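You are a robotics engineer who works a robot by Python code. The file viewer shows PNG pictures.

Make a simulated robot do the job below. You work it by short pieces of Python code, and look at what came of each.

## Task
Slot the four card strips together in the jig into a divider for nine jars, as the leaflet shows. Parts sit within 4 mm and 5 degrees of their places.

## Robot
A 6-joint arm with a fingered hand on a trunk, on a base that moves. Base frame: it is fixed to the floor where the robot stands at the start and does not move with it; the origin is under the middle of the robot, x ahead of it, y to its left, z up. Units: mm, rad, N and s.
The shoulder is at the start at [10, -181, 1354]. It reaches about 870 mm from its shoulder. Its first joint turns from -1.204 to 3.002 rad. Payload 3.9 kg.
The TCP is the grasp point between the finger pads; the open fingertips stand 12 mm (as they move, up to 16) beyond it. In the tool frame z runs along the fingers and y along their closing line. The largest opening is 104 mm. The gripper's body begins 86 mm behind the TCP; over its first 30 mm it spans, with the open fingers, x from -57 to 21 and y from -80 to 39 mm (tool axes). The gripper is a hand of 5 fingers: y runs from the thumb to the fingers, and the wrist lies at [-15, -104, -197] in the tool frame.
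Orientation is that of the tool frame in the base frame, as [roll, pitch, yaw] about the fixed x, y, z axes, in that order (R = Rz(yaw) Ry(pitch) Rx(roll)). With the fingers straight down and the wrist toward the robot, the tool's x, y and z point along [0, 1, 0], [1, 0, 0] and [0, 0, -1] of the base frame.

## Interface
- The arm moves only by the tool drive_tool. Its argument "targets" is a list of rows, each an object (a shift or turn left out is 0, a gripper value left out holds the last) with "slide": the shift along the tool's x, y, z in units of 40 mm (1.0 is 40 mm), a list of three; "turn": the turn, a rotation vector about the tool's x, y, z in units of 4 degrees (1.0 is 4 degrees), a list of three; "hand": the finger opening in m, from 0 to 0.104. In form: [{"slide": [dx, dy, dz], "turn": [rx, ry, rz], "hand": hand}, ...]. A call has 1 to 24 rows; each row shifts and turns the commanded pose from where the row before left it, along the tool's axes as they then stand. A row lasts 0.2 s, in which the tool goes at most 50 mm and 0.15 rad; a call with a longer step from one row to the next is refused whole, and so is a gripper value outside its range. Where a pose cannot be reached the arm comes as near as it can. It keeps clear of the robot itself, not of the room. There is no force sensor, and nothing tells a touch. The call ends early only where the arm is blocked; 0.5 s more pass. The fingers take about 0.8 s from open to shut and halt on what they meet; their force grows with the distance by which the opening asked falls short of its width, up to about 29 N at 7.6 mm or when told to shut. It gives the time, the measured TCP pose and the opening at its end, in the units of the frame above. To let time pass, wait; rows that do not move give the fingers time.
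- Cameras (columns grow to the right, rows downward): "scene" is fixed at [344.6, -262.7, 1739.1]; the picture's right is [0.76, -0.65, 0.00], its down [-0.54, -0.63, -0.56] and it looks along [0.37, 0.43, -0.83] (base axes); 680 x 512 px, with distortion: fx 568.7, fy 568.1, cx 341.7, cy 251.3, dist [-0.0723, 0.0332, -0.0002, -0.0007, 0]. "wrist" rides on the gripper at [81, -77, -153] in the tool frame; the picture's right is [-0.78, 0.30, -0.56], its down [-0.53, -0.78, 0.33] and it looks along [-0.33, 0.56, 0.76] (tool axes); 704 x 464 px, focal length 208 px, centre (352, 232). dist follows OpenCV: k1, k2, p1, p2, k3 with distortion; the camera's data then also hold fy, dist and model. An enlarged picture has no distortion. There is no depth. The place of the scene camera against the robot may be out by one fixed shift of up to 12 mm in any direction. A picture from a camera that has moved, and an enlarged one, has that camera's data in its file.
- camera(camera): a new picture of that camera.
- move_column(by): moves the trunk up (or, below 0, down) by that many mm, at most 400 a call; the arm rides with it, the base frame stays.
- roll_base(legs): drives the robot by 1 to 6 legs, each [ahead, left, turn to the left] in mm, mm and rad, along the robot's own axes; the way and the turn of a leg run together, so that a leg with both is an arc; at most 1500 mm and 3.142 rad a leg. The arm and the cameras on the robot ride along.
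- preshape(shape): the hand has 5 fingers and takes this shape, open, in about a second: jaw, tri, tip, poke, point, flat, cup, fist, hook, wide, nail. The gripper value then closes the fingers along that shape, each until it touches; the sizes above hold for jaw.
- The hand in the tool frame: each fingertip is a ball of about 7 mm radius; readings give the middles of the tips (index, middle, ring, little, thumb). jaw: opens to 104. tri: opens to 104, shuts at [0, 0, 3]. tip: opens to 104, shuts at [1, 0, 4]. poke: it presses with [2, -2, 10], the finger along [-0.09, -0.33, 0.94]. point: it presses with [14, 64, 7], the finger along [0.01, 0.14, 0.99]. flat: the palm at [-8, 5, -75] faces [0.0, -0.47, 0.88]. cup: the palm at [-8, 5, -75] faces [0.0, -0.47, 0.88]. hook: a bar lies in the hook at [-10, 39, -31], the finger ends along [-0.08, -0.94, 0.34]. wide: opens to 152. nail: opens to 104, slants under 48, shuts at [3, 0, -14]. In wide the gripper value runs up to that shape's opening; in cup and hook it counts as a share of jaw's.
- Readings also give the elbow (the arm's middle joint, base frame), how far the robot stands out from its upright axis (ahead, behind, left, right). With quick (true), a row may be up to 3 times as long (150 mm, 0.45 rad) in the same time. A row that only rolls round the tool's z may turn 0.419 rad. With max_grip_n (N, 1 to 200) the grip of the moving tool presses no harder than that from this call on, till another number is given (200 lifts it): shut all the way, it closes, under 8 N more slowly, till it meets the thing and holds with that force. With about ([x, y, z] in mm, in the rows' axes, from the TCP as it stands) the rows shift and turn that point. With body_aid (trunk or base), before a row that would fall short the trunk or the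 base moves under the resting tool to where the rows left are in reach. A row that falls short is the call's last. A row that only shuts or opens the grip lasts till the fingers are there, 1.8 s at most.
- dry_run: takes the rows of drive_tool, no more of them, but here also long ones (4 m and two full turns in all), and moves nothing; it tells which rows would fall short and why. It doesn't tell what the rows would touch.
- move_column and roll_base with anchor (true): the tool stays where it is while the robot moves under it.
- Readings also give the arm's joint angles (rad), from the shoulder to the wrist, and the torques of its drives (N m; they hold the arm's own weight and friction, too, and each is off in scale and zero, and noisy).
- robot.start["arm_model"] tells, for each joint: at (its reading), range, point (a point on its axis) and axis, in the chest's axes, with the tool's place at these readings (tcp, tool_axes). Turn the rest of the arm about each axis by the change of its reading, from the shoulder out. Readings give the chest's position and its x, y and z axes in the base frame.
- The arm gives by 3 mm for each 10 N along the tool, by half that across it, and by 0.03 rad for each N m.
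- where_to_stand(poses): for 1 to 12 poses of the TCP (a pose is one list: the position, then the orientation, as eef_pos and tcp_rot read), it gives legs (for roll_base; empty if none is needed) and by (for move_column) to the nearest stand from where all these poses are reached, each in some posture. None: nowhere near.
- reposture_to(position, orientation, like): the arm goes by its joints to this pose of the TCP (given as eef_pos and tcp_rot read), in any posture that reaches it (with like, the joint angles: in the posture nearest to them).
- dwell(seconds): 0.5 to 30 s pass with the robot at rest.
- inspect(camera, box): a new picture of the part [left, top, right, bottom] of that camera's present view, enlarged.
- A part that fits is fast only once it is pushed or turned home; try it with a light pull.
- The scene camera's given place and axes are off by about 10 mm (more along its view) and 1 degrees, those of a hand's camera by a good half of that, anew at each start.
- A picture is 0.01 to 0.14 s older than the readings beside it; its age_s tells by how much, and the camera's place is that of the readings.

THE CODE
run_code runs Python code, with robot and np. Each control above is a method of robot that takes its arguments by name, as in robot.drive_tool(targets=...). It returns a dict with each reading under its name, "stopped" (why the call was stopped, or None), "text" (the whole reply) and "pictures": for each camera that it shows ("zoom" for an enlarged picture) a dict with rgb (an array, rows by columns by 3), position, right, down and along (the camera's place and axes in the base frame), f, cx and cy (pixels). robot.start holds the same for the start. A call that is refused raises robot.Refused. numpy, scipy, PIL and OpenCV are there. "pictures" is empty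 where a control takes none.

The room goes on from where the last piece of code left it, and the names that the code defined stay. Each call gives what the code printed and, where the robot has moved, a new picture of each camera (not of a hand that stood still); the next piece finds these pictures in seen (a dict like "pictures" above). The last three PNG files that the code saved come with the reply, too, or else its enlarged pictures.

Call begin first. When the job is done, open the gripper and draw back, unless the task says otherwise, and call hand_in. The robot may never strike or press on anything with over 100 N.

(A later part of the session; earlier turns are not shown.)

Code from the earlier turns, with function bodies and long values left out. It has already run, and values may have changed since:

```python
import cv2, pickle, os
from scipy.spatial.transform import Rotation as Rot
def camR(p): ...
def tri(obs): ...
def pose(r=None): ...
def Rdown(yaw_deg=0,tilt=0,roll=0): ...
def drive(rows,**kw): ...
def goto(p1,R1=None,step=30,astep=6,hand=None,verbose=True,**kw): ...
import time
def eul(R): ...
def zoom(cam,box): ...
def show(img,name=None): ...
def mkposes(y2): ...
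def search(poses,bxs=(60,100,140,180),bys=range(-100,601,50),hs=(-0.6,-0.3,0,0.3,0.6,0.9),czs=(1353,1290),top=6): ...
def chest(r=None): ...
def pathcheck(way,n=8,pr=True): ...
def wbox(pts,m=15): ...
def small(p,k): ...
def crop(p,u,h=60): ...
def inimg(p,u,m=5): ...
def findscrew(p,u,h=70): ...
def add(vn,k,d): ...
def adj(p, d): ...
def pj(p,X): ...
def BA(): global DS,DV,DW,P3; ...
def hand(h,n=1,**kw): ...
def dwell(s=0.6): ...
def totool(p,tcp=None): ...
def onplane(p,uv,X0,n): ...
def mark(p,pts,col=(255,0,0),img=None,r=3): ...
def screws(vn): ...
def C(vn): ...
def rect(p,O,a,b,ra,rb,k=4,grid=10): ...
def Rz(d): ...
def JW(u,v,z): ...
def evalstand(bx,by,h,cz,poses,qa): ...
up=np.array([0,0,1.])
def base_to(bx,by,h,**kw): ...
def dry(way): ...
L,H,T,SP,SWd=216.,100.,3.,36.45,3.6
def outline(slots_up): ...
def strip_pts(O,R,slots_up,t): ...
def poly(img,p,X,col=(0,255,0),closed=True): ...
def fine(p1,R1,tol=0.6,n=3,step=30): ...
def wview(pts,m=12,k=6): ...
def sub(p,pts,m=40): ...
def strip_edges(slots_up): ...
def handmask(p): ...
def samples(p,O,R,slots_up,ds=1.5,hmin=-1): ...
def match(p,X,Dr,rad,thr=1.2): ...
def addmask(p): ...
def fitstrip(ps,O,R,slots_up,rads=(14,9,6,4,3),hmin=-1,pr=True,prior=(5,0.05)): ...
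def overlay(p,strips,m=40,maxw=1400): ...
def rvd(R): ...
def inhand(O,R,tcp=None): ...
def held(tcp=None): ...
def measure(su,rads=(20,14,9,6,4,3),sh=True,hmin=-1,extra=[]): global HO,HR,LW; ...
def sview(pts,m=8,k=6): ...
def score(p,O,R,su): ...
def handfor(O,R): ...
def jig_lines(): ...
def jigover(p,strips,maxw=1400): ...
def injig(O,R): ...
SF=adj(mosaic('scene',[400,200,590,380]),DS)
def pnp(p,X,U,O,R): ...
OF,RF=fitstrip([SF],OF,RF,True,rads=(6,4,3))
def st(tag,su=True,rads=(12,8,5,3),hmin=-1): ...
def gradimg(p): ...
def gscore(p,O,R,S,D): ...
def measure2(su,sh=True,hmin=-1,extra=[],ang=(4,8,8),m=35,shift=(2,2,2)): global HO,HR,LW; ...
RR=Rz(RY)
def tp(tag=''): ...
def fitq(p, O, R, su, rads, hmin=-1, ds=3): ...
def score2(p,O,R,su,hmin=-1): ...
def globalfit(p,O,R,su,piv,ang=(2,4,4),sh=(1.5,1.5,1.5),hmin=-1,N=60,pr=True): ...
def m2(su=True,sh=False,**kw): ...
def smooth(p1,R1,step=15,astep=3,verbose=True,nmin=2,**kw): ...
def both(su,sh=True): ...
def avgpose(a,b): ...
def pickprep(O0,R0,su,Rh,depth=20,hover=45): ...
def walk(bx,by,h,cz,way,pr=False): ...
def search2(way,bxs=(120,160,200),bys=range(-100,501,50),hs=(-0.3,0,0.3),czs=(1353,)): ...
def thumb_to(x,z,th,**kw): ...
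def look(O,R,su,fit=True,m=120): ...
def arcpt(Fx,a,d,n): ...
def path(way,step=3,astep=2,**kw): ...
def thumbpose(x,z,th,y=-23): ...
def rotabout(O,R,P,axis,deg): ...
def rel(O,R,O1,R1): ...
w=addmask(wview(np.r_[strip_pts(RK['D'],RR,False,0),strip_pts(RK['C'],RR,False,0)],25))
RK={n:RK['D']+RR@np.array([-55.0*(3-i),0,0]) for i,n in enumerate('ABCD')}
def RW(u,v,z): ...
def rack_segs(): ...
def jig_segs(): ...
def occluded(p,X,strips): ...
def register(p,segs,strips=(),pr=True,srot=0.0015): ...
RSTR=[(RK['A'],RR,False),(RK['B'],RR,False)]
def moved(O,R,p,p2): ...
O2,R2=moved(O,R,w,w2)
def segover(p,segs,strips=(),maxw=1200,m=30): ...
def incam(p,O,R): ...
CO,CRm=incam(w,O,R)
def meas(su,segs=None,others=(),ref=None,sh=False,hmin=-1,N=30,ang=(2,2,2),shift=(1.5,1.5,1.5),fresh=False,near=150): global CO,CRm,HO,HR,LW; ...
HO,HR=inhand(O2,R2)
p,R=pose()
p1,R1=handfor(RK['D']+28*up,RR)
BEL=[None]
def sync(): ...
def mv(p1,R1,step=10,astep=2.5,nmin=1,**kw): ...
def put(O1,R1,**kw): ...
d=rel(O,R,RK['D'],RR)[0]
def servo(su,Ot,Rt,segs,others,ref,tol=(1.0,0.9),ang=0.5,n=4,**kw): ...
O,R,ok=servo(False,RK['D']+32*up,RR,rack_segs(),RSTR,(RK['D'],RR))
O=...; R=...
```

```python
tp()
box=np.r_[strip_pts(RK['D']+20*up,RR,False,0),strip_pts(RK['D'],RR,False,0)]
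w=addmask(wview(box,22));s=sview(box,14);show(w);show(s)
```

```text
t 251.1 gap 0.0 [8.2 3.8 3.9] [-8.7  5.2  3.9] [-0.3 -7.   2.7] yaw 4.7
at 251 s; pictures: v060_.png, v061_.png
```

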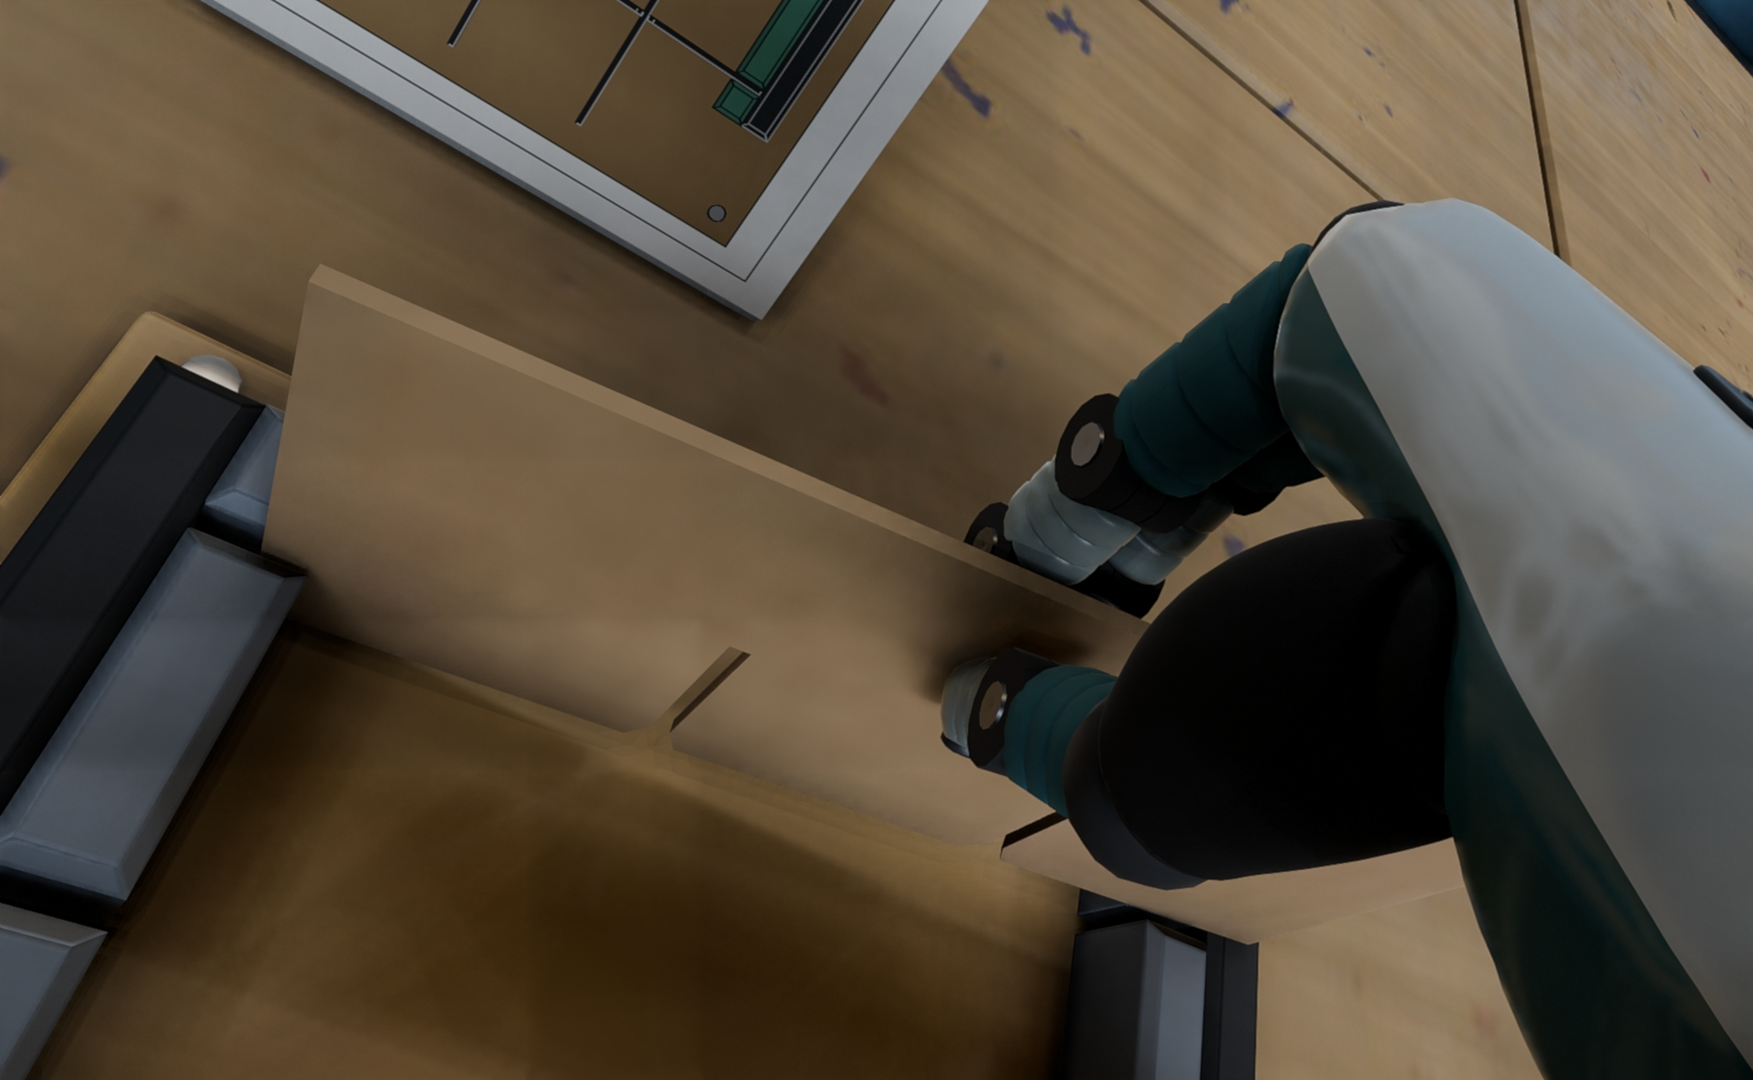

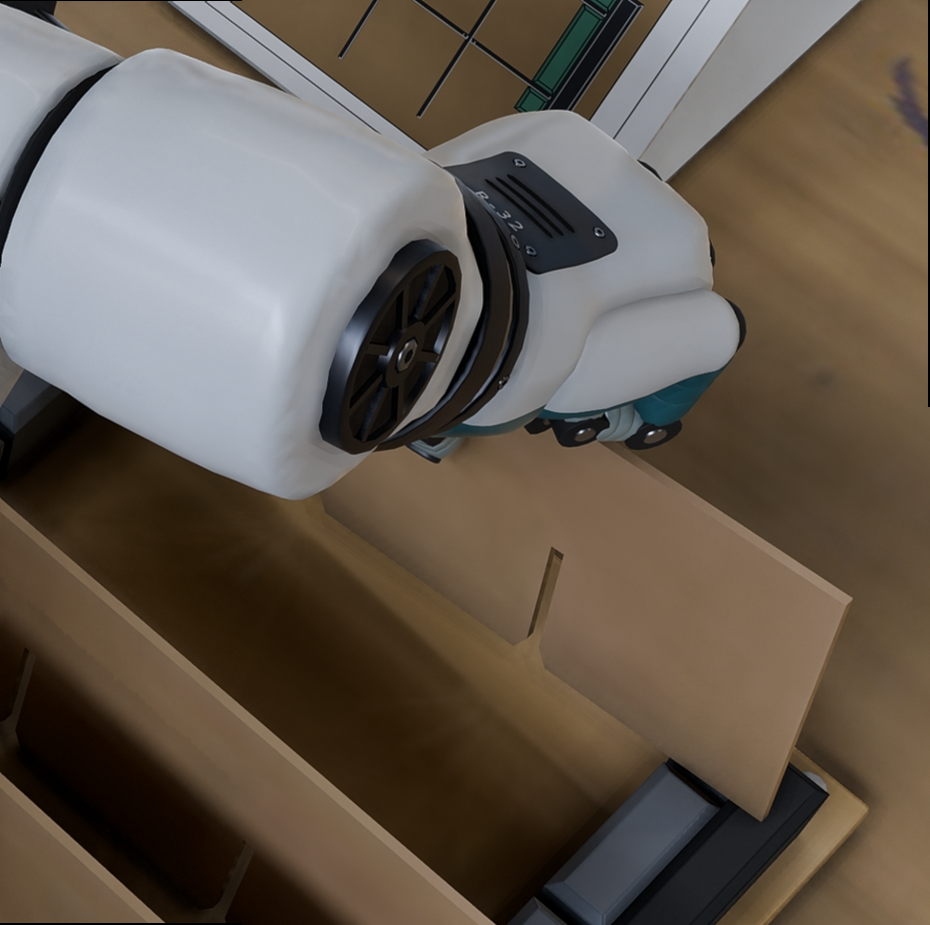

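```python
def fitj(ps,O,R,su,rads,hmin=-1,ds=3):
    cen=np.array([0,0,70.])
    for rad in rads:
        M=[]
        for p in ps:
            rr=max(3,int(round(rad*(0.7 if p['cam']=='scene' else 1))))
            S,D=samples(p,O,R,su,ds=ds,hmin=hmin);t,n,ok=match(p,O+S@R.T,D@R.T,rr);M.append((p,camR(p),S[ok],t[ok],n[ok],rr))
        for it in range(5):
            A=np.diag([.3]*3+[1500.]*3);b=np.zeros(6);cw=O+R@cen
            for p,CR,S,t,n,rr in M:
                if len(S)<5:continue
                X=O+S@R.T;c=(X-p['position'])@CR;u=c[:,:2]/c[:,2:]*p['f']+[p['cx'],p['cy']];e=((u-t)*n).sum(1)
                g=np.c_[n,-(n*c[:,:2]).sum(1)/c[:,2]]*(p['f']/c[:,2:])@CR.T
                J=np.c_[g,np.cross(X-cw,g)];w=1/(1+(e/max(1.2,rr/3))**2);A+=J.T@(J*w[:,None]);b+=J.T@(w*e)
            d=-np.linalg.solve(A,b);Q=Rot.from_rotvec(d[3:]).as_matrix();O=cw+d[:3]+Q@(O-cw);R=Q@R
    return O,R
def score3(p,O,R,su,hmin=-1):
    S,D=samples(p,O,R,su,ds=3,hmin=hmin);X=O+S@R.T;t,n,ok=match(p,X,D@R.T,4,thr=1.5);u=pj(p,X);e=((u-t)*n).sum(1)[ok]
    return np.exp(-e**2/6.0).sum()/len(S)
def globalj(ps,O,R,su,piv,ang=(2.5,2,2),sh=(1.5,2.5,2.5),hmin=-1,N=40):
    rng=np.random.default_rng(1);sc=lambda a,b:sum(score3(p,a,b,su,hmin) for p in ps)
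    O0,R0=O,R;O,R=fitj(ps,O,R,su,(12,7,4,3),hmin);best=sc(O,R)
    for i in range(N):
        k=rng.uniform(0.3,1.5);x=rng.normal(size=6)*np.r_[sh,ang]*k*(rng.random(6)<0.6)
        Ob,Rb=(O0,R0) if i%3==0 else (O,R)
        Q=Rb@Rot.from_rotvec(np.radians(x[3:])).as_matrix()@Rb.T
        a,b=fitj(ps,piv+Rb@x[:3]+Q@(Ob-piv),Q@Rb,su,(24,14,8,4,3) if i%2 else (12,7,4,3),hmin);s_=sc(a,b)
        if s_>best:best,O,R=s_,a,b
    O,R=fitj(ps,O,R,su,(4,3),hmin,ds=1.5);print('scores',np.array([score3(p,O,R,su,hmin) for p in ps]),end=' ')
    return O,R
# scene camera corrections per fixture, from the empty-hand pictures
def delta(p,p2): return np.r_[camR(p).T@(p2['position']-p['position']),Rot.from_matrix(camR(p).T@camR(p2)).as_rotvec()]
sj=C('SJ');DSJ=delta(sj,register(sj,jig_segs(),srot=0.0003))
DSR=delta(SF,register(SF,rack_segs(),[(RK[n],RR,False) for n in 'ABC']+[(OF,RF,True)],srot=0.0003))
Oi,Ri=pnp(w,[(-1.5,108,100),(1.5,108,100),(-1.5,SP+1.8,50.3),(-1.5,SP-1.8,50.3),(-1.5,-108,0),(-1.5,-SP-4.8,0)],[(310,282),(322,264),(729,646),(749,654),(1252,943),(1001,856)],RK['D']+14*up,RR)
w2=register(w,rack_segs(),RSTR+[(Oi,Ri,False)]);s2=adj(s,DSR)
O,R=globalj([w2,s2],Oi,Ri,False,pose()[0]);print(*rel(O,R,RK['D'],RR),inhand(O,R)[0],rvd(Rdown(0)@inhand(O,R)[1]))
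def pair(w,s,O,R,su,hgt=560):
    a=overlay(w,[(O,R,su)],m=50,maxw=5000);b=overlay(s,[(O,R,su)],m=50,maxw=5000)
    return np.hstack([cv2.resize(i,(int(i.shape[1]*hgt/i.shape[0]),hgt),interpolation=cv2.INTER_AREA) for i in (a,b)])
show(pair(w2,s2,O,R,False))
```

```text
[reg 738/842 shift [ 1.08 -1.85  1.07] rot [0.05 0.06 0.05] ]
[reg 250/301 shift [-1.25 -0.55  2.83] rot [-0.   -0.    0.01] ]
pnp res 2.2944682559334524
[reg 165/192 shift [0.07 1.63 0.35] rot [-0.14 -0.07 -0.04] ]
scores [0.35 0.53] [  1.59 -11.54  12.99] [-7.47  0.83  0.38] [-7.43 -8.42 76.43] [-4.68  7.09  7.3 ]
at 251 s; pictures: v062_.png
```

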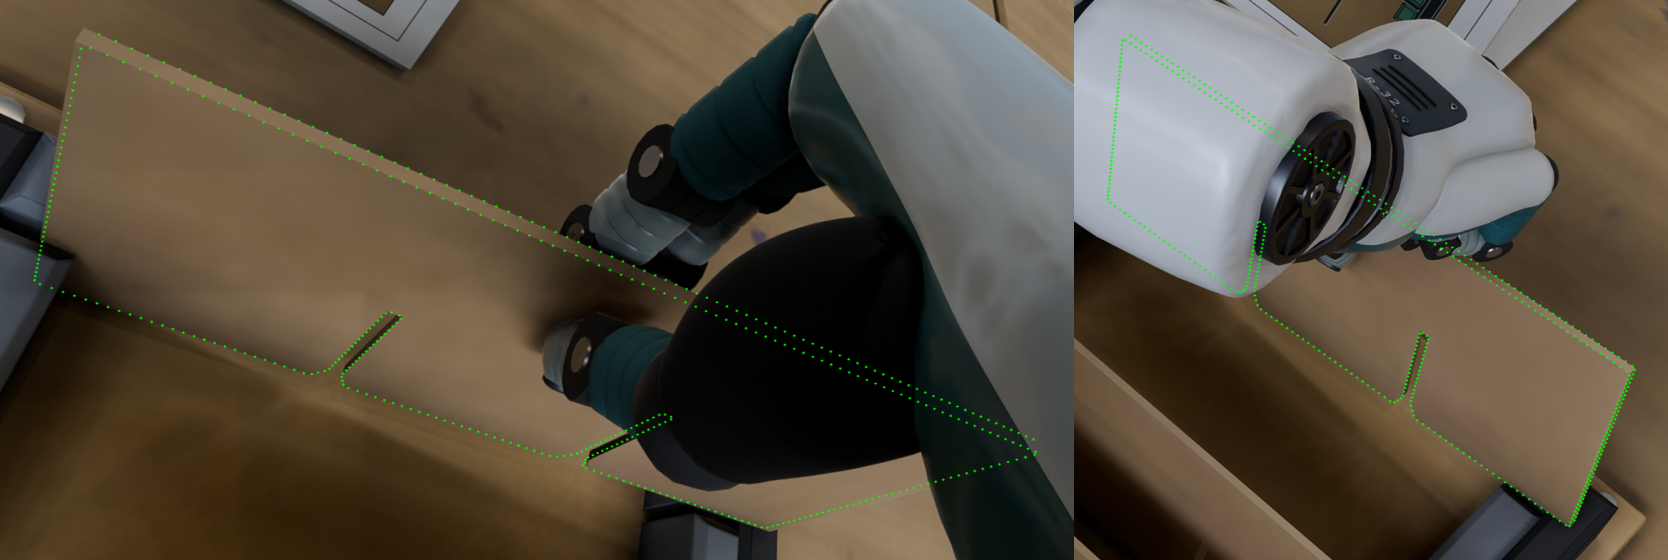

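```python
def measj(su,segs,others,ref,dS,sh=True,hmin=-1,N=30,fresh=False,**kw):
    global CO,CRm,HO,HR,LW,LS
    c=adj(robot.camera(camera='wrist')['pictures']['wrist'],DW)
    O,R=held() if fresh else (c['position']+camR(c)@CO,camR(c)@CRm)
    sp=strip_pts(O,R,su,0);e=np.array([a for s_ in segs for a in s_])
    e=e[(e-c['position'])@c['along']>40];u=pj(c,e);e=e[(u[:,0]>20)&(u[:,0]<480)&(u[:,1]>20)&(u[:,1]<450)]
    w=addmask(wview(np.r_[sp,e],18));s=adj(sview(sp,12),dS)
    w2=register(w,segs,list(others)+[(O,R,su)]);O,R=moved(O,R,w,w2)
    O,R=globalj([w2,s],O,R,su,pose()[0],hmin=hmin,N=N,**kw)
    Ow,Rw=fitq(w2,O,R,su,(8,5,3,3),hmin,ds=1.5)
    print('joint',*rel(O,R,*ref),'| wrist %.2f'%score2(w2,Ow,Rw,su,hmin),*rel(Ow,Rw,*ref))
    if np.linalg.norm(Ow-O)<3 and score2(w2,Ow,Rw,su,hmin)>=score2(w2,O,R,su,hmin):O,R=Ow,Rw
    CO,CRm=incam(w2,O,R);HO,HR=inhand(O,R);LW,LS=w2,s;sync();print('   in hand',HO,rvd(Rdown(0)@HR))
    if sh:show(pair(w2,s,O,R,su,480))
    return O,R
O,R=fitq(w2,O,R,False,(10,6,4,3),ds=1.5);print(*rel(O,R,RK['D'],RR));CO,CRm=incam(w2,O,R);HO,HR=inhand(O,R);sync()
put(O+6*up,R,step=3);put(RK['D']+34*up,RR,step=3,astep=1.2);dwell(0.5);tp()
O,R=measj(False,rack_segs(),RSTR,(RK['D'],RR),DSR,N=50)
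```

```text
[  0.79 -11.13  14.54] [-7.88  0.67  0.08]
 t 254.0 gap 0.0 [8.6 3.4 4.4] [-8.7  5.2  3.9] [-0.3 -7.   2.7] yaw 5.9
[reg 427/526 shift [ 0.2   1.53 -0.25] rot [-0.3  -0.16 -0.04] ]
scores [0.36 0.48] joint [ 0.74  6.2  28.16] [ 5.65  0.75 -0.7 ] | wrist 0.41 [-0.17  6.27 30.36] [ 4.98  0.54 -1.02]
   in hand [ -0.2  -10.    74.95] [-0.42  7.12  5.93]
at 254 s; pictures: scene, wrist, v063_.png
```

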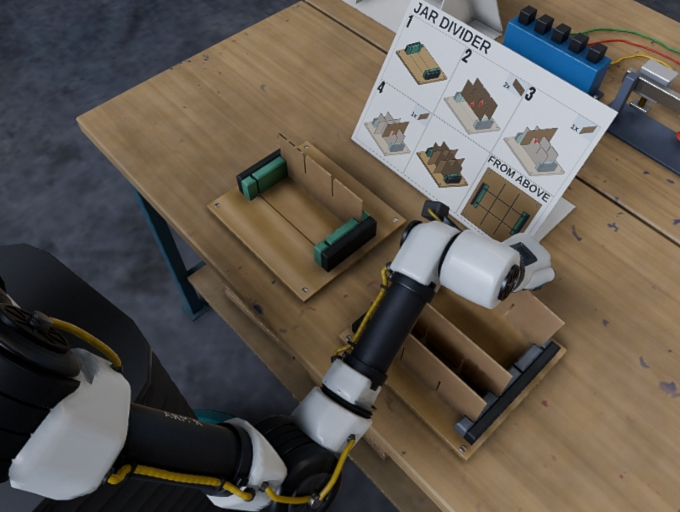

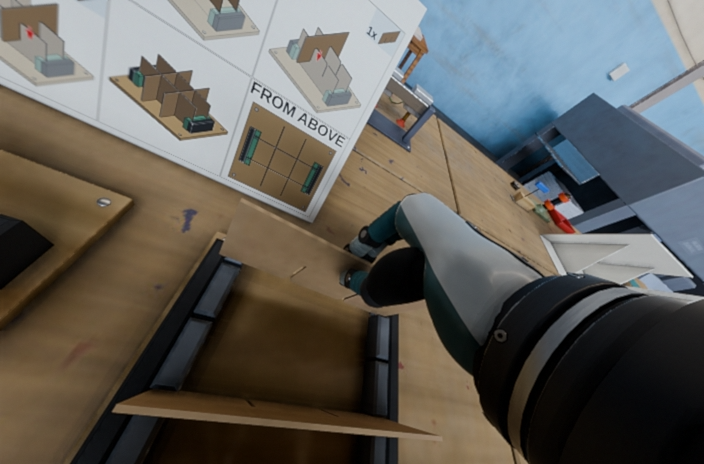

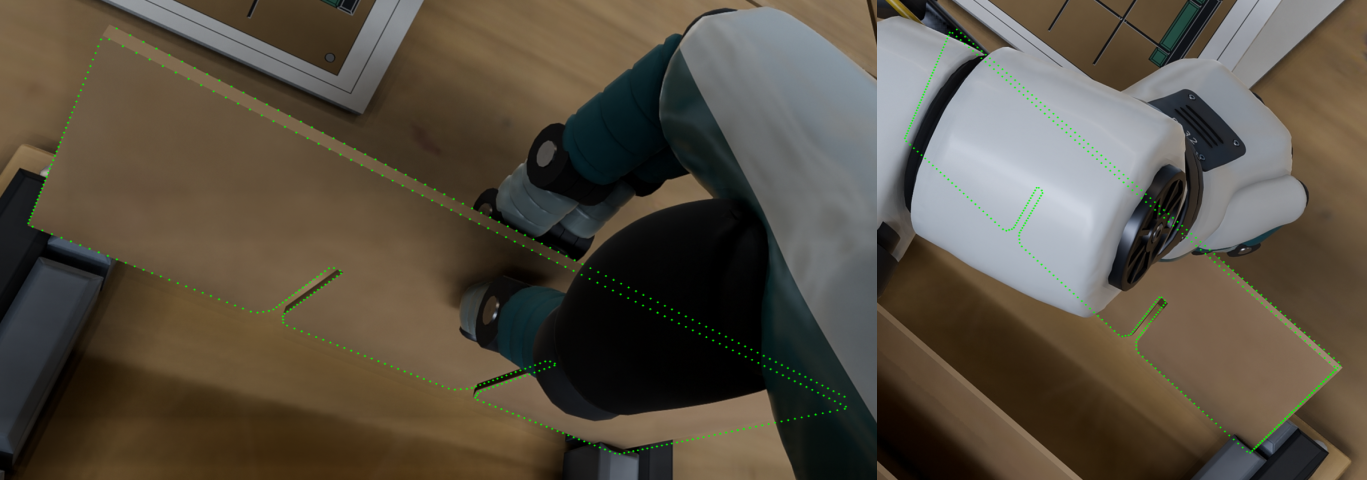

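```python
put(RK['D']+34*up,RR,step=3,astep=1.2);dwell(0.5);tp()
O,R=measj(False,rack_segs(),RSTR,(RK['D'],RR),DSR,N=30)
```

```text
t 255.8 gap 0.0 [8.6 3.4 4.4] [-8.7  5.2  3.9] [-0.3 -7.   2.7] yaw 5.9
[reg 429/535 shift [ 0.49  2.68 -1.47] rot [-0.53 -0.13  0.  ] ]
scores [0.29 0.47] joint [-1.83 -0.01 32.95] [-0.36  1.95 -1.18] | wrist 0.28 [-2.21  0.42 34.28] [-0.44  2.07 -0.59]
   in hand [ -1.04 -10.19  74.43] [-1.14  8.99  5.31]
at 256 s; pictures: scene, wrist, v064_.png
```

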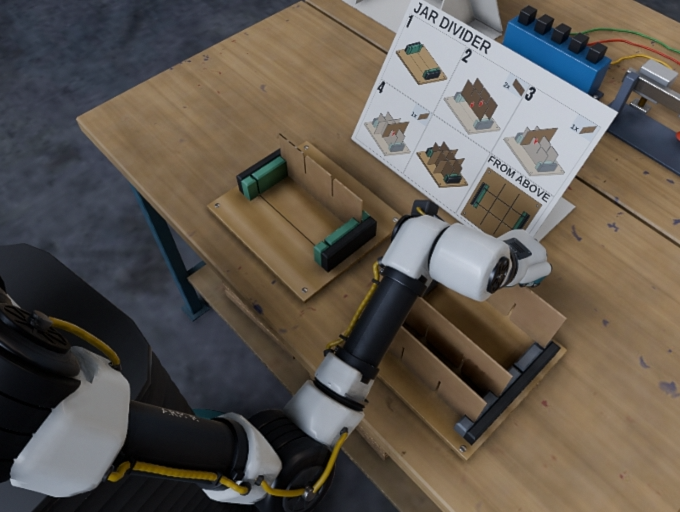

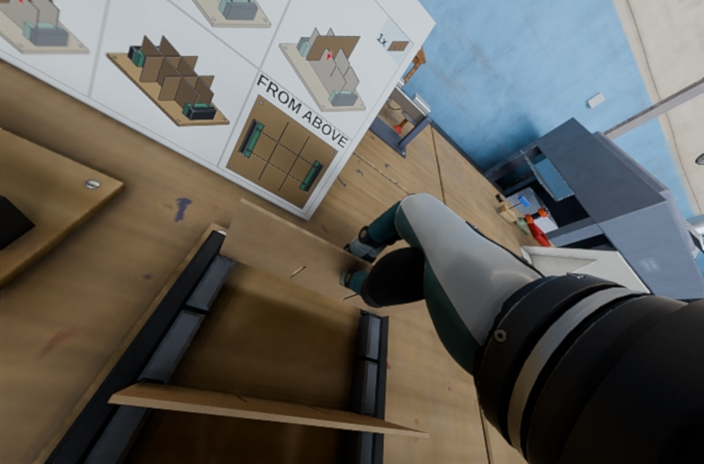

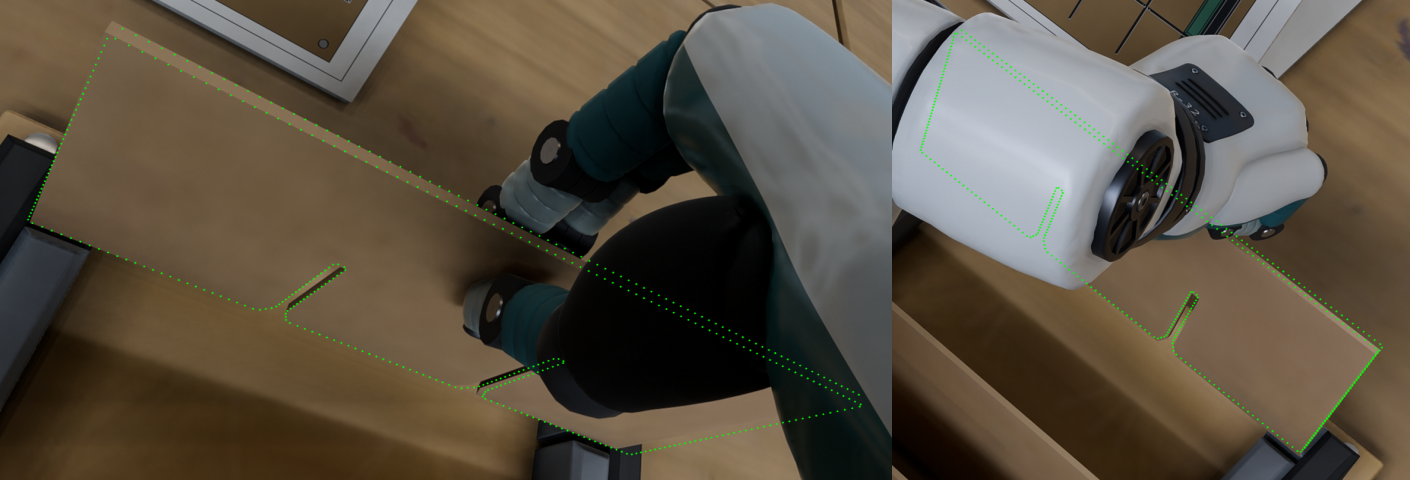

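```python
def globalfit(p,O,R,su,piv=None,ang=(2,2,2),sh=(1.5,1.5,1.5),hmin=-1,N=40,pr=True,good=0.41,Nmax=300):
    rng=np.random.default_rng(2);O0,R0=O,R;O,R=fitq(p,O,R,su,(12,7,4,3),hmin);best=score2(p,O,R,su,hmin);last=0
    for i in range(Nmax):
        if i>=N and best>=good and i-last>15:break
        Ob,Rb=(O0,R0) if i%4==0 else (O,R)
        k=rng.uniform(0.3,1.5)*(1 if i<100 else 1.8);x=rng.normal(size=6)*np.r_[sh,ang]*k*(rng.random(6)<0.5)
        pv=Ob+Rb@np.array([0,rng.choice([-108,0,108]),rng.choice([0,50,100])])
        Q=Rb@Rot.from_rotvec(np.radians(x[3:])).as_matrix()@Rb.T;a=pv+Rb@x[:3]+Q@(Ob-pv)
        if i%3==0:v=pv-p['position'];a=a+v/np.linalg.norm(v)*rng.normal()*4
        a,b=fitq(p,a,Q@Rb,su,(24,14,8,4,3) if i%2 else (11,6,4,3),hmin);s_=score2(p,a,b,su,hmin)
        if s_>best:
            if s_>best+0.02:last=i
            best,O,R=s_,a,b
    O,R=fitq(p,O,R,su,(3,3),hmin,ds=1.5);SC[0]=best
    if pr:print('score %.2f (%d)'%(best,i),end=' ')
    return O,R
SC=[0]
def scenecheck(s,O,R,su,ref):
    best=None
    for d in [np.zeros(3)]+[k*e for e in R.T for k in (2,-2)]:
        a,b=fitq(s,O+d,R,su,(8,5,3,3));sc=score2(s,a,b,su)
        if best is None or sc>best[0]:best=(sc,a,b)
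    sc,a,b=best;v=a+b@[0,0,50]-s['position'];v/=np.linalg.norm(v);d=(a+b@[0,0,50])-(O+R@[0,0,50]);d-=v*(d@v)
    print('   scene %.2f cross-ray diff'%sc,d,'rot diff',rvd(R.T@b));return a,b
t=time.time();O,R=globalfit(LW,O,R,False);print(*rel(O,R,RK['D'],RR),time.time()-t);scenecheck(LS,O,R,False,None)
show(pair(LW,LS,O,R,False,560))
```

```text
score 0.30 (299) [-2.29  0.   34.57] [-1.23  2.13 -0.88] 64.56875658035278
   scene 0.45 cross-ray diff [-0.16 -1.58 -0.51] rot diff [ 0.68 -0.04 -0.57]
at 256 s; pictures: v065_.png
```

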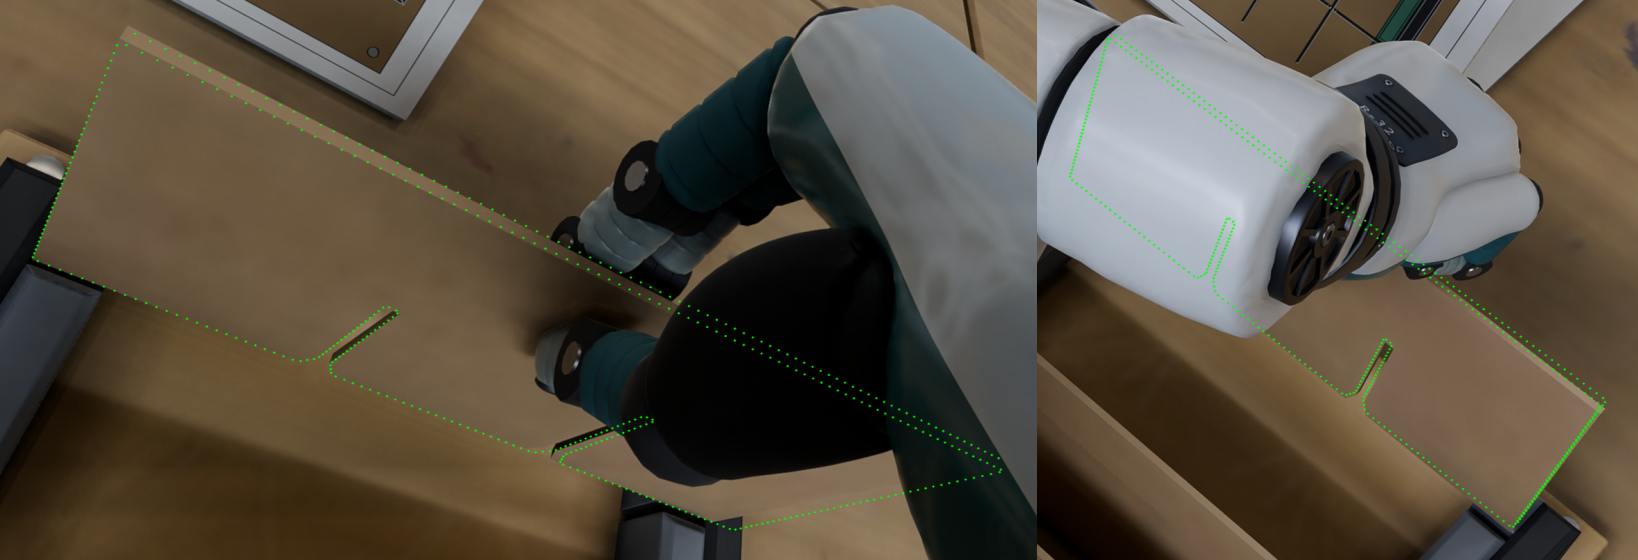

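```python
q=sub(LW,strip_pts(O,R,False,0),60);show(np.clip(q['rgb'].astype(float)*1.5,0,255).astype(np.uint8))
```

```text
at 256 s; pictures: v066_.png
```

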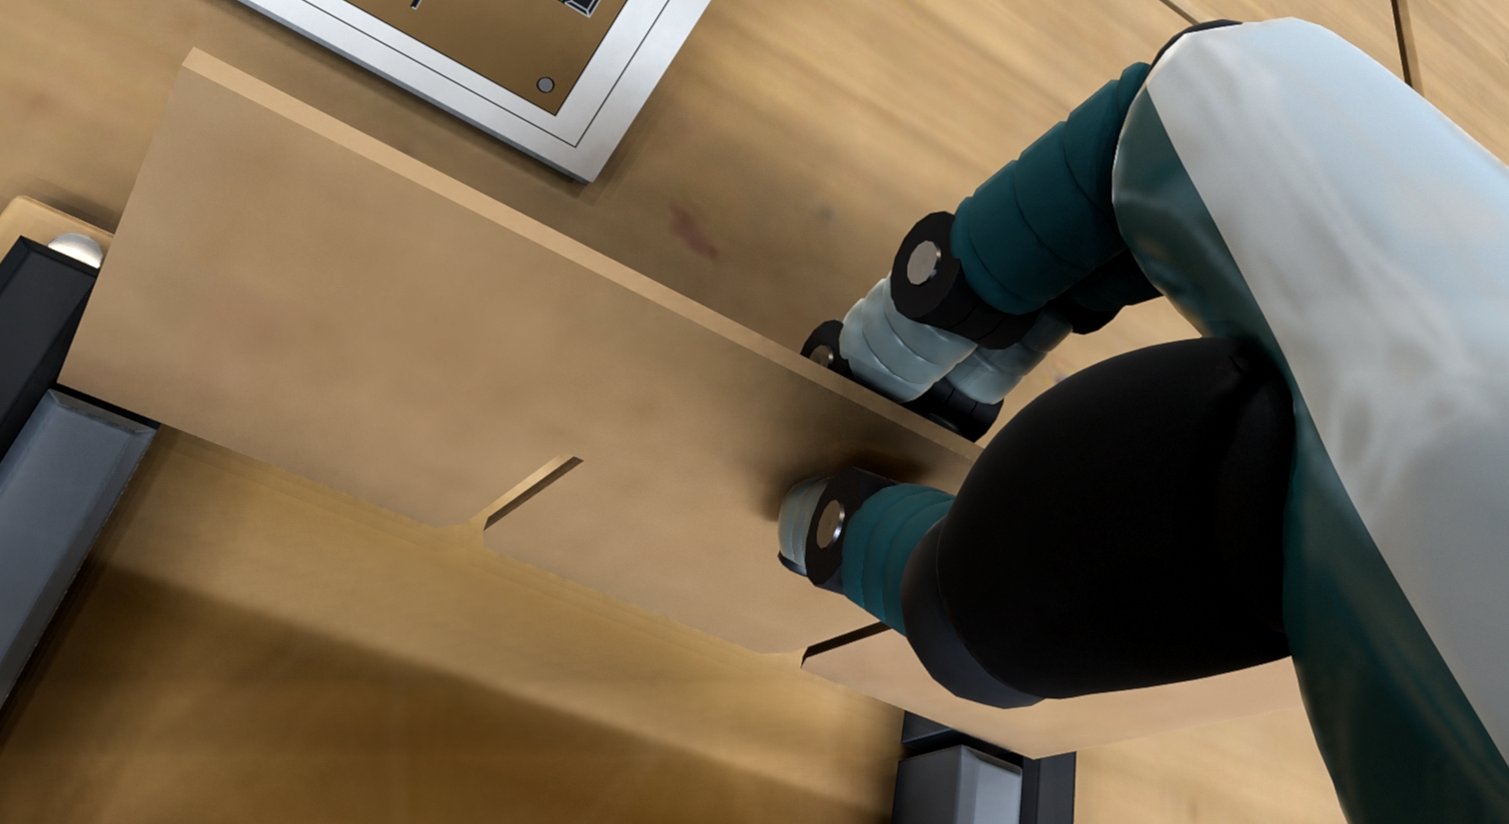

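```python
Oi,Ri=pnp(q,[(-1.5,108,100),(1.5,108,100),(-1.5,108,0),(-1.5,SP+1.8,50.3),(-1.5,SP-1.8,50.3),(-1.5,-108,0),(-1.5,-SP-4.8,0),(-1.5,SP-4.8,0)],[(183,65),(194,46),(56,381),(562,453),(583,460),(1031,758),(802,668),(484,545)],O,R)
print(*rel(Oi,Ri,RK['D'],RR),score2(LW,Oi,Ri,False))
a,b=fitq(LW,Oi,Ri,False,(4,3,3),ds=1.5);print(*rel(a,b,RK['D'],RR),score2(LW,a,b,False));scenecheck(LS,a,b,False,None)
show(pair(LW,LS,a,b,False,560))
```

```text
pnp res 14.222812201424858
[-1.08  1.2  32.1 ] [-0.18  2.37 -0.39] 0.16420151570985522
[-0.8   1.89 30.77] [ 0.64  2.52 -0.1 ] 0.2573674836850619
   scene 0.45 cross-ray diff [ 0.12 -1.07 -0.2 ] rot diff [-1.17 -0.48 -1.32]
at 256 s; pictures: v067_.png
```

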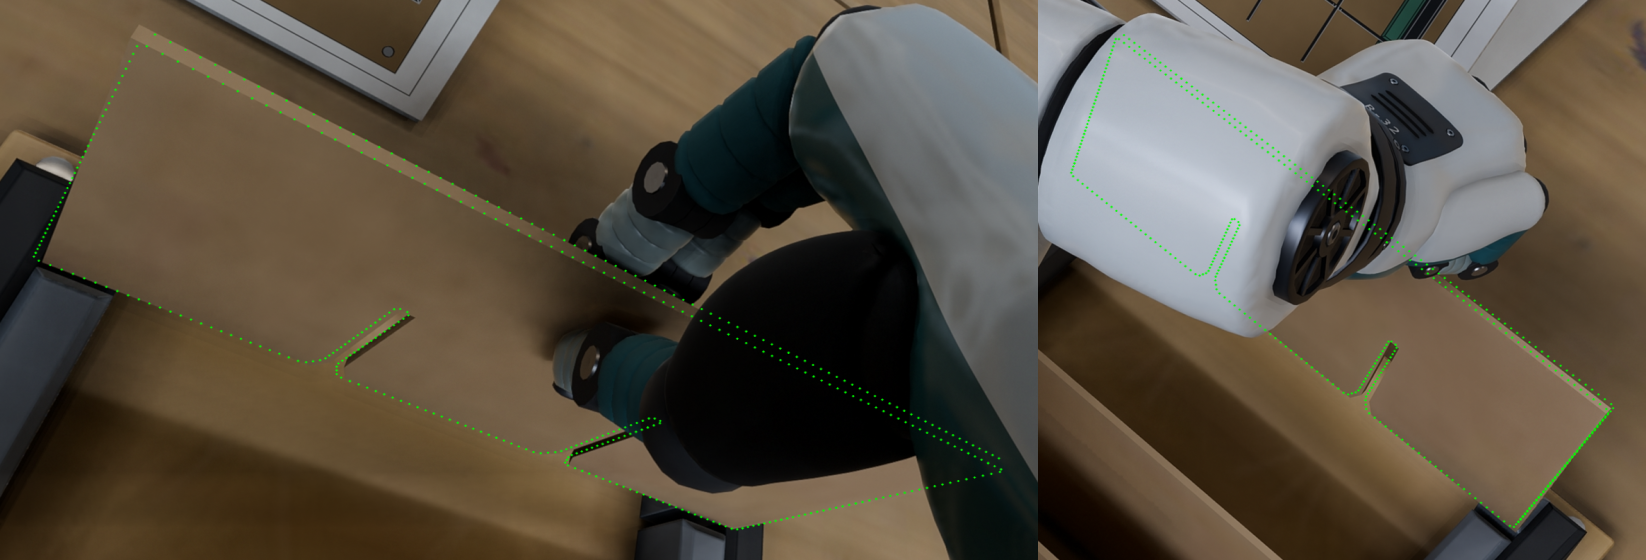

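```python
r=dwell(1.0);tp()
w=addmask(wview(strip_pts(O,R,False,0),18));a,b=globalfit(w,O,R,False,Nmax=60);print(*rel(a,b,RK['D'],RR))
z=zoom('wrist',[205,170,455,340]);z['cam']='wrist';z=addmask(adj(z,DW));c_,d_=globalfit(z,O,R,False,Nmax=60);print(*rel(c_,d_,RK['D'],RR))
show(overlay(w,[(a,b,False)],maxw=1400))
q2=sub(w,strip_pts(a,b,False,0),60)
M=np.array([[1,0,q['cx']-w['cx']],[0,1,q['cy']-w['cy']]]);ww=cv2.warpAffine(w['rgb'],M,q['rgb'].shape[1::-1])
show(np.clip(128+3*(ww.astype(float)-q['rgb']),0,255).astype(np.uint8)[::2,::2])
```

```text
t 256.8 gap 0.0 [8.6 3.4 4.4] [-8.7  5.2  3.9] [-0.3 -7.   2.7] yaw 5.9
score 0.30 (59) [-3.3  -0.46 35.09] [-0.66  2.19 -0.85]
score 0.39 (59) [-3.74 -0.18 35.22] [-0.53  2.12 -1.3 ]
at 257 s; pictures: scene, wrist, v068_.png, v069_.png
```

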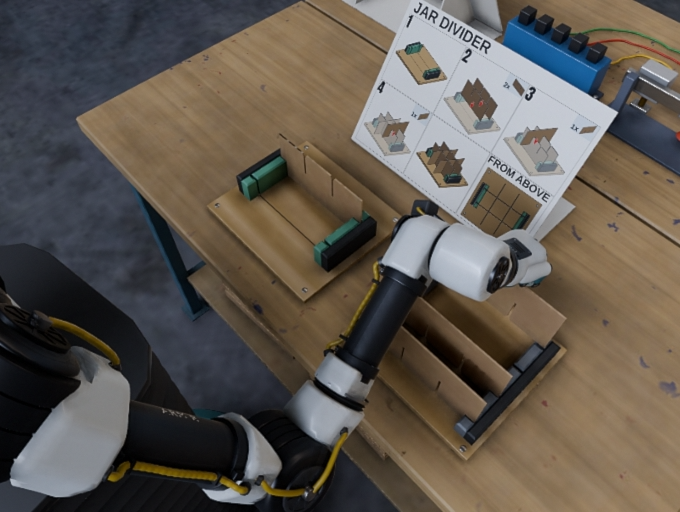

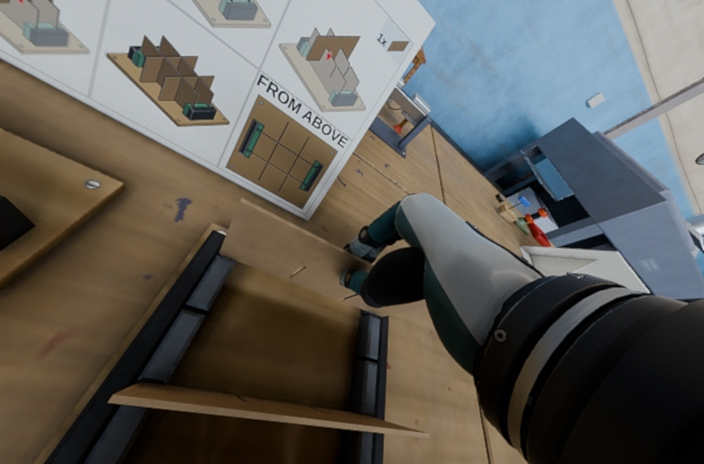

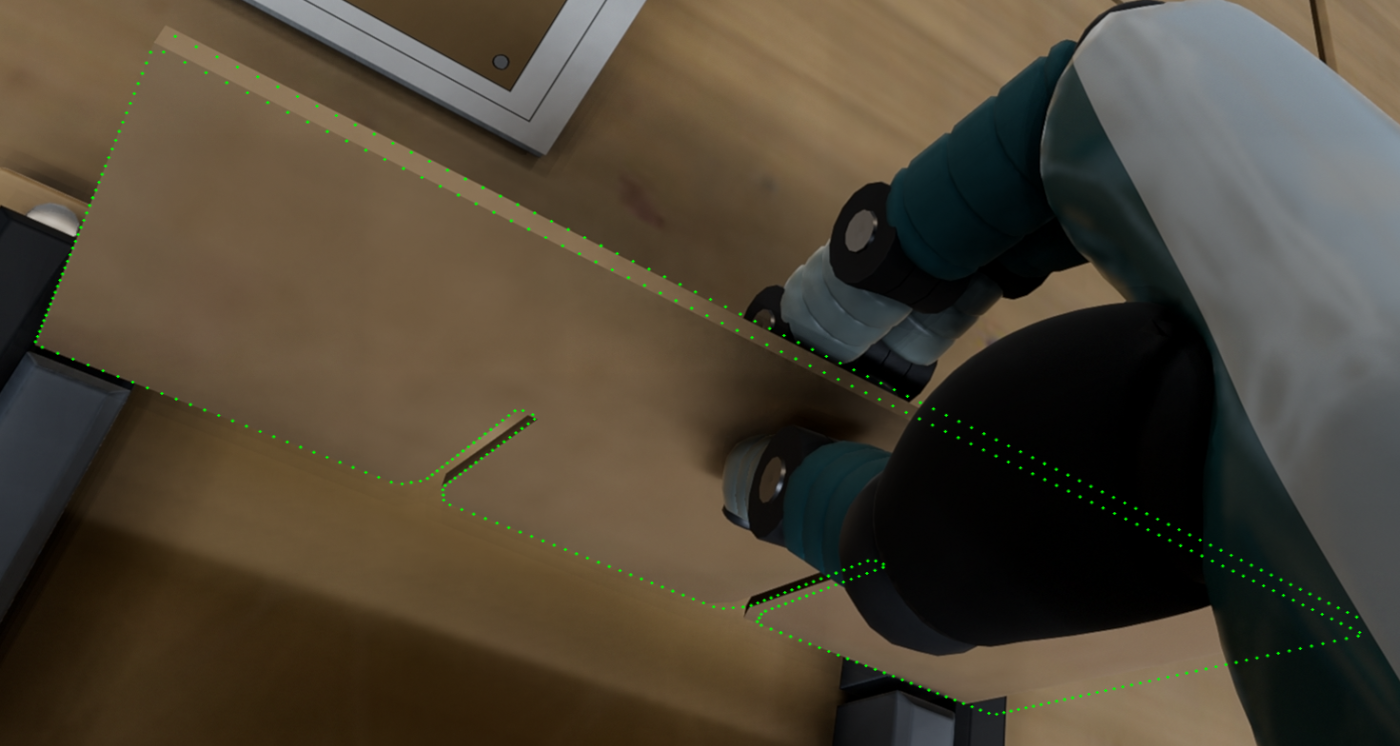

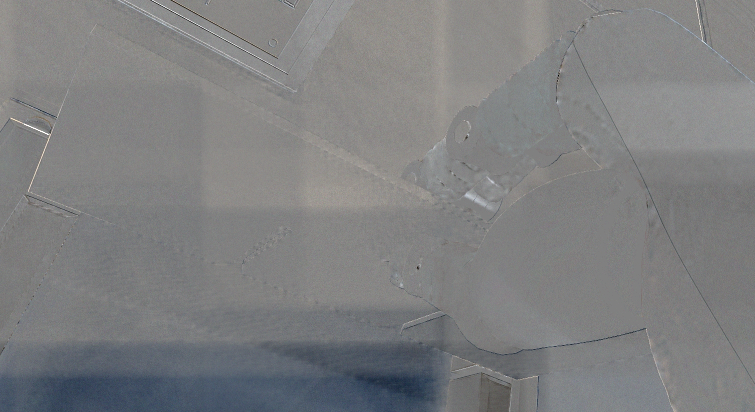

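```python
Xs=np.array([(-1.5,108,100),(1.5,108,100),(-1.5,108,0),(-1.5,SP+1.8,50.3),(-1.5,SP-1.8,50.3),(-1.5,-108,0),(-1.5,-SP-4.8,0),(-1.5,SP-4.8,0)]);Us=np.array([(183,65),(194,46),(56,381),(562,453),(583,460),(1031,758),(802,668),(484,545)])
print(pj(q,Oi+Xs@Ri.T)-Us)
for drop in (2,5):
    k=[i for i in range(8) if i!=drop];a,b=pnp(q,Xs[k],Us[k],Oi,Ri);print(drop,*rel(a,b,RK['D'],RR));a,b=fitq(LW,a,b,False,(5,3,3));print('   ',*rel(a,b,RK['D'],RR),score2(LW,a,b,False))
show(np.clip((q['rgb'][560:,760:1350].astype(float)-70)*3.5,0,255).astype(np.uint8))
show(LS)
```

```text
[[ 3.52  4.12]
 [ 4.49  6.75]
 [-7.73 -3.45]
 [-3.38 -7.65]
 [-4.08 -5.97]
 [14.22  4.42]
 [-0.62  0.28]
 [-6.78 -1.86]]
pnp res 12.387840208209013
2 [-3.17  3.85 37.17] [1.76 1.22 0.6 ]
    [-3.61  3.73 37.98] [1.81 0.99 0.45] 0.2968297161090267
pnp res 6.182928416962795
5 [-2.02  0.57 33.78] [-0.77  2.25 -0.87]
    [-2.32  0.   34.66] [-1.23  2.15 -0.87] 0.30140399825209635
at 257 s; pictures: v070_.png, v071_.png
```

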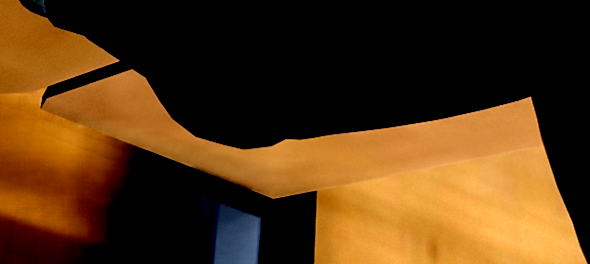

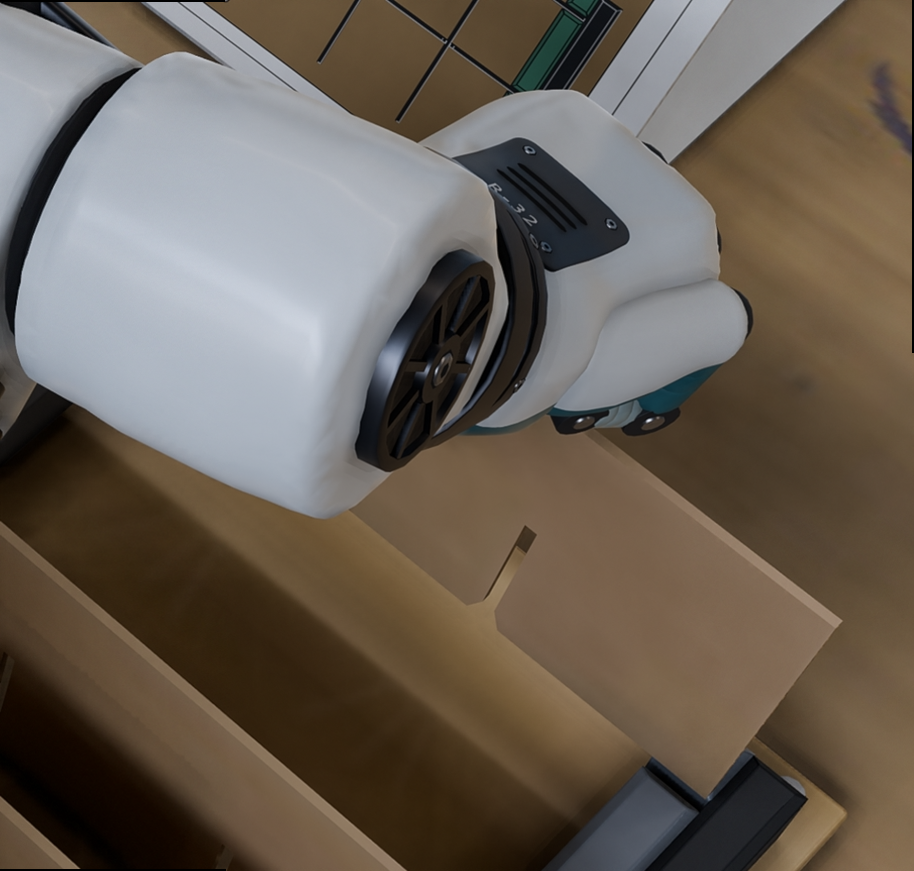

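```python
_samples=samples
SRNG=[-200,200]
def samples(p,O,R,su,ds=1.5,hmin=-1):
    S,D=_samples(p,O,R,su,ds,hmin);k=(S[:,1]>=SRNG[0])&(S[:,1]<=SRNG[1]);return S[k],D[k]
res={}
for nm,rg,p in (('left2',(-36.45,200),LW),('left1',(36.45,200),LW),('mid',(-36.45,36.45),LW),('rightS',(-200,-36.45),LS),('midS',(-200,20),LS)):
    SRNG[:]=rg;a,b=globalfit(p,O,R,False,Nmax=60,good=0.9);res[nm]=(a,b);print(nm,*rel(a,b,RK['D'],RR))
SRNG[:]=(-200,200)
show(overlay(LW,[(*res['left2'],False)]))
```

```text
score 0.44 (59) left2 [-3.3  -0.32 36.98] [-4.1   4.74 -3.83]
score 0.71 (59) left1 [-3.1   0.11 34.55] [-1.24  2.14 -1.67]
score 0.37 (59) mid [-3.83  1.4  38.59] [-0.93  1.08 -0.69]
score 0.70 (59) rightS [ 0.6  -0.04 29.28] [-0.73  3.77 -1.69]
score 0.56 (59) midS [ 0.19 -0.56 29.44] [-3.79  7.47 -6.26]
at 257 s; pictures: v072_.png
```

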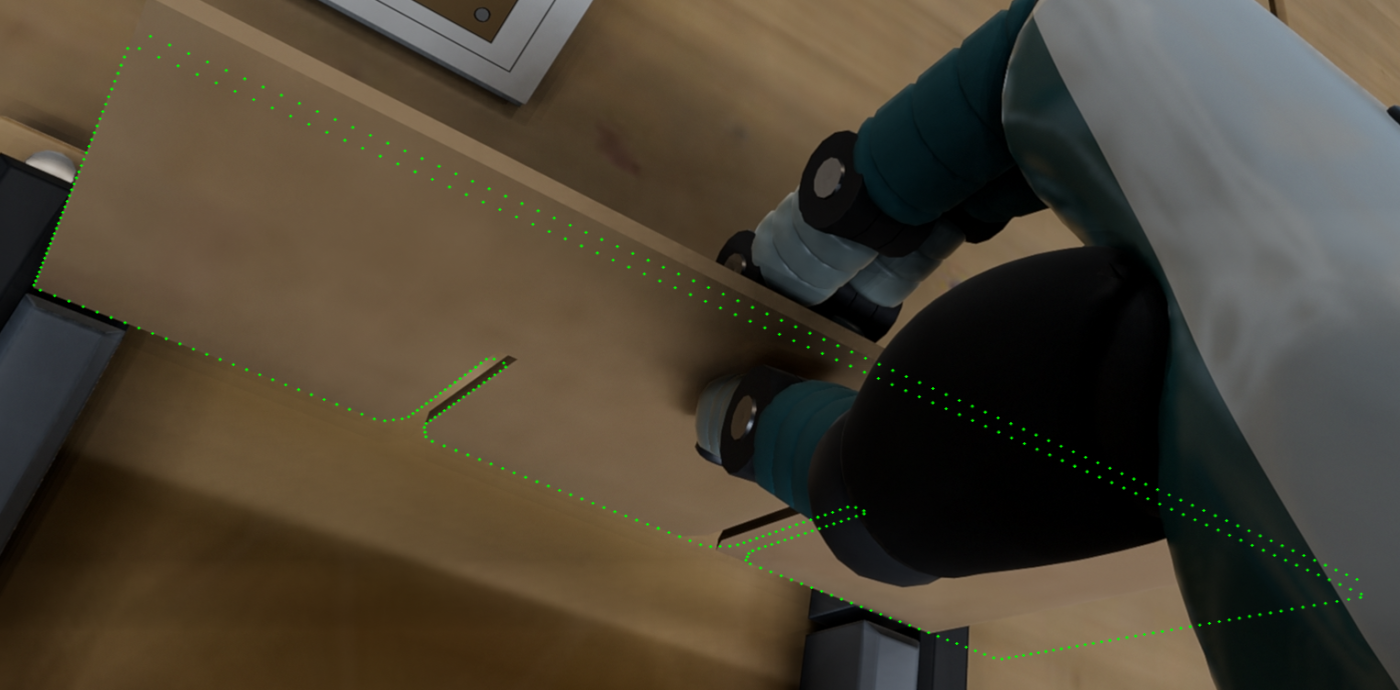

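```python
for nm,uw,us in (('right bottom',(1031,758),(708,798)),('mouth',(802,668),(497,629))):
    X,e=tri([(q,uw),(LS,us)]);print(nm,RR.T@(X-RK['D']),e)
def rectstrip(p,O,R,k=5):
    im=rect(p,O-1.5*R[:,0],-R[:,1],R[:,2],(-120,120),(-10,112),k);im=np.clip(im.astype(float)*1.4,0,255).astype(np.uint8)
    o=outline(False);u=np.c_[(-o[:,0]+120)*k,(112-o[:,1])*k]
    for a in u:cv2.circle(im,(int(a[0]),int(a[1])),2,(0,255,0),-1)
    return im
show(np.vstack([rectstrip(LW,*res['left1']),rectstrip(LS,*res['rightS'])]))
```

```text
right bottom [  -0.1  -108.79   29.09] [0.31 0.31]
mouth [ -1.59 -41.81  31.04] [0.06 0.06]
at 257 s; pictures: v073_.png
```

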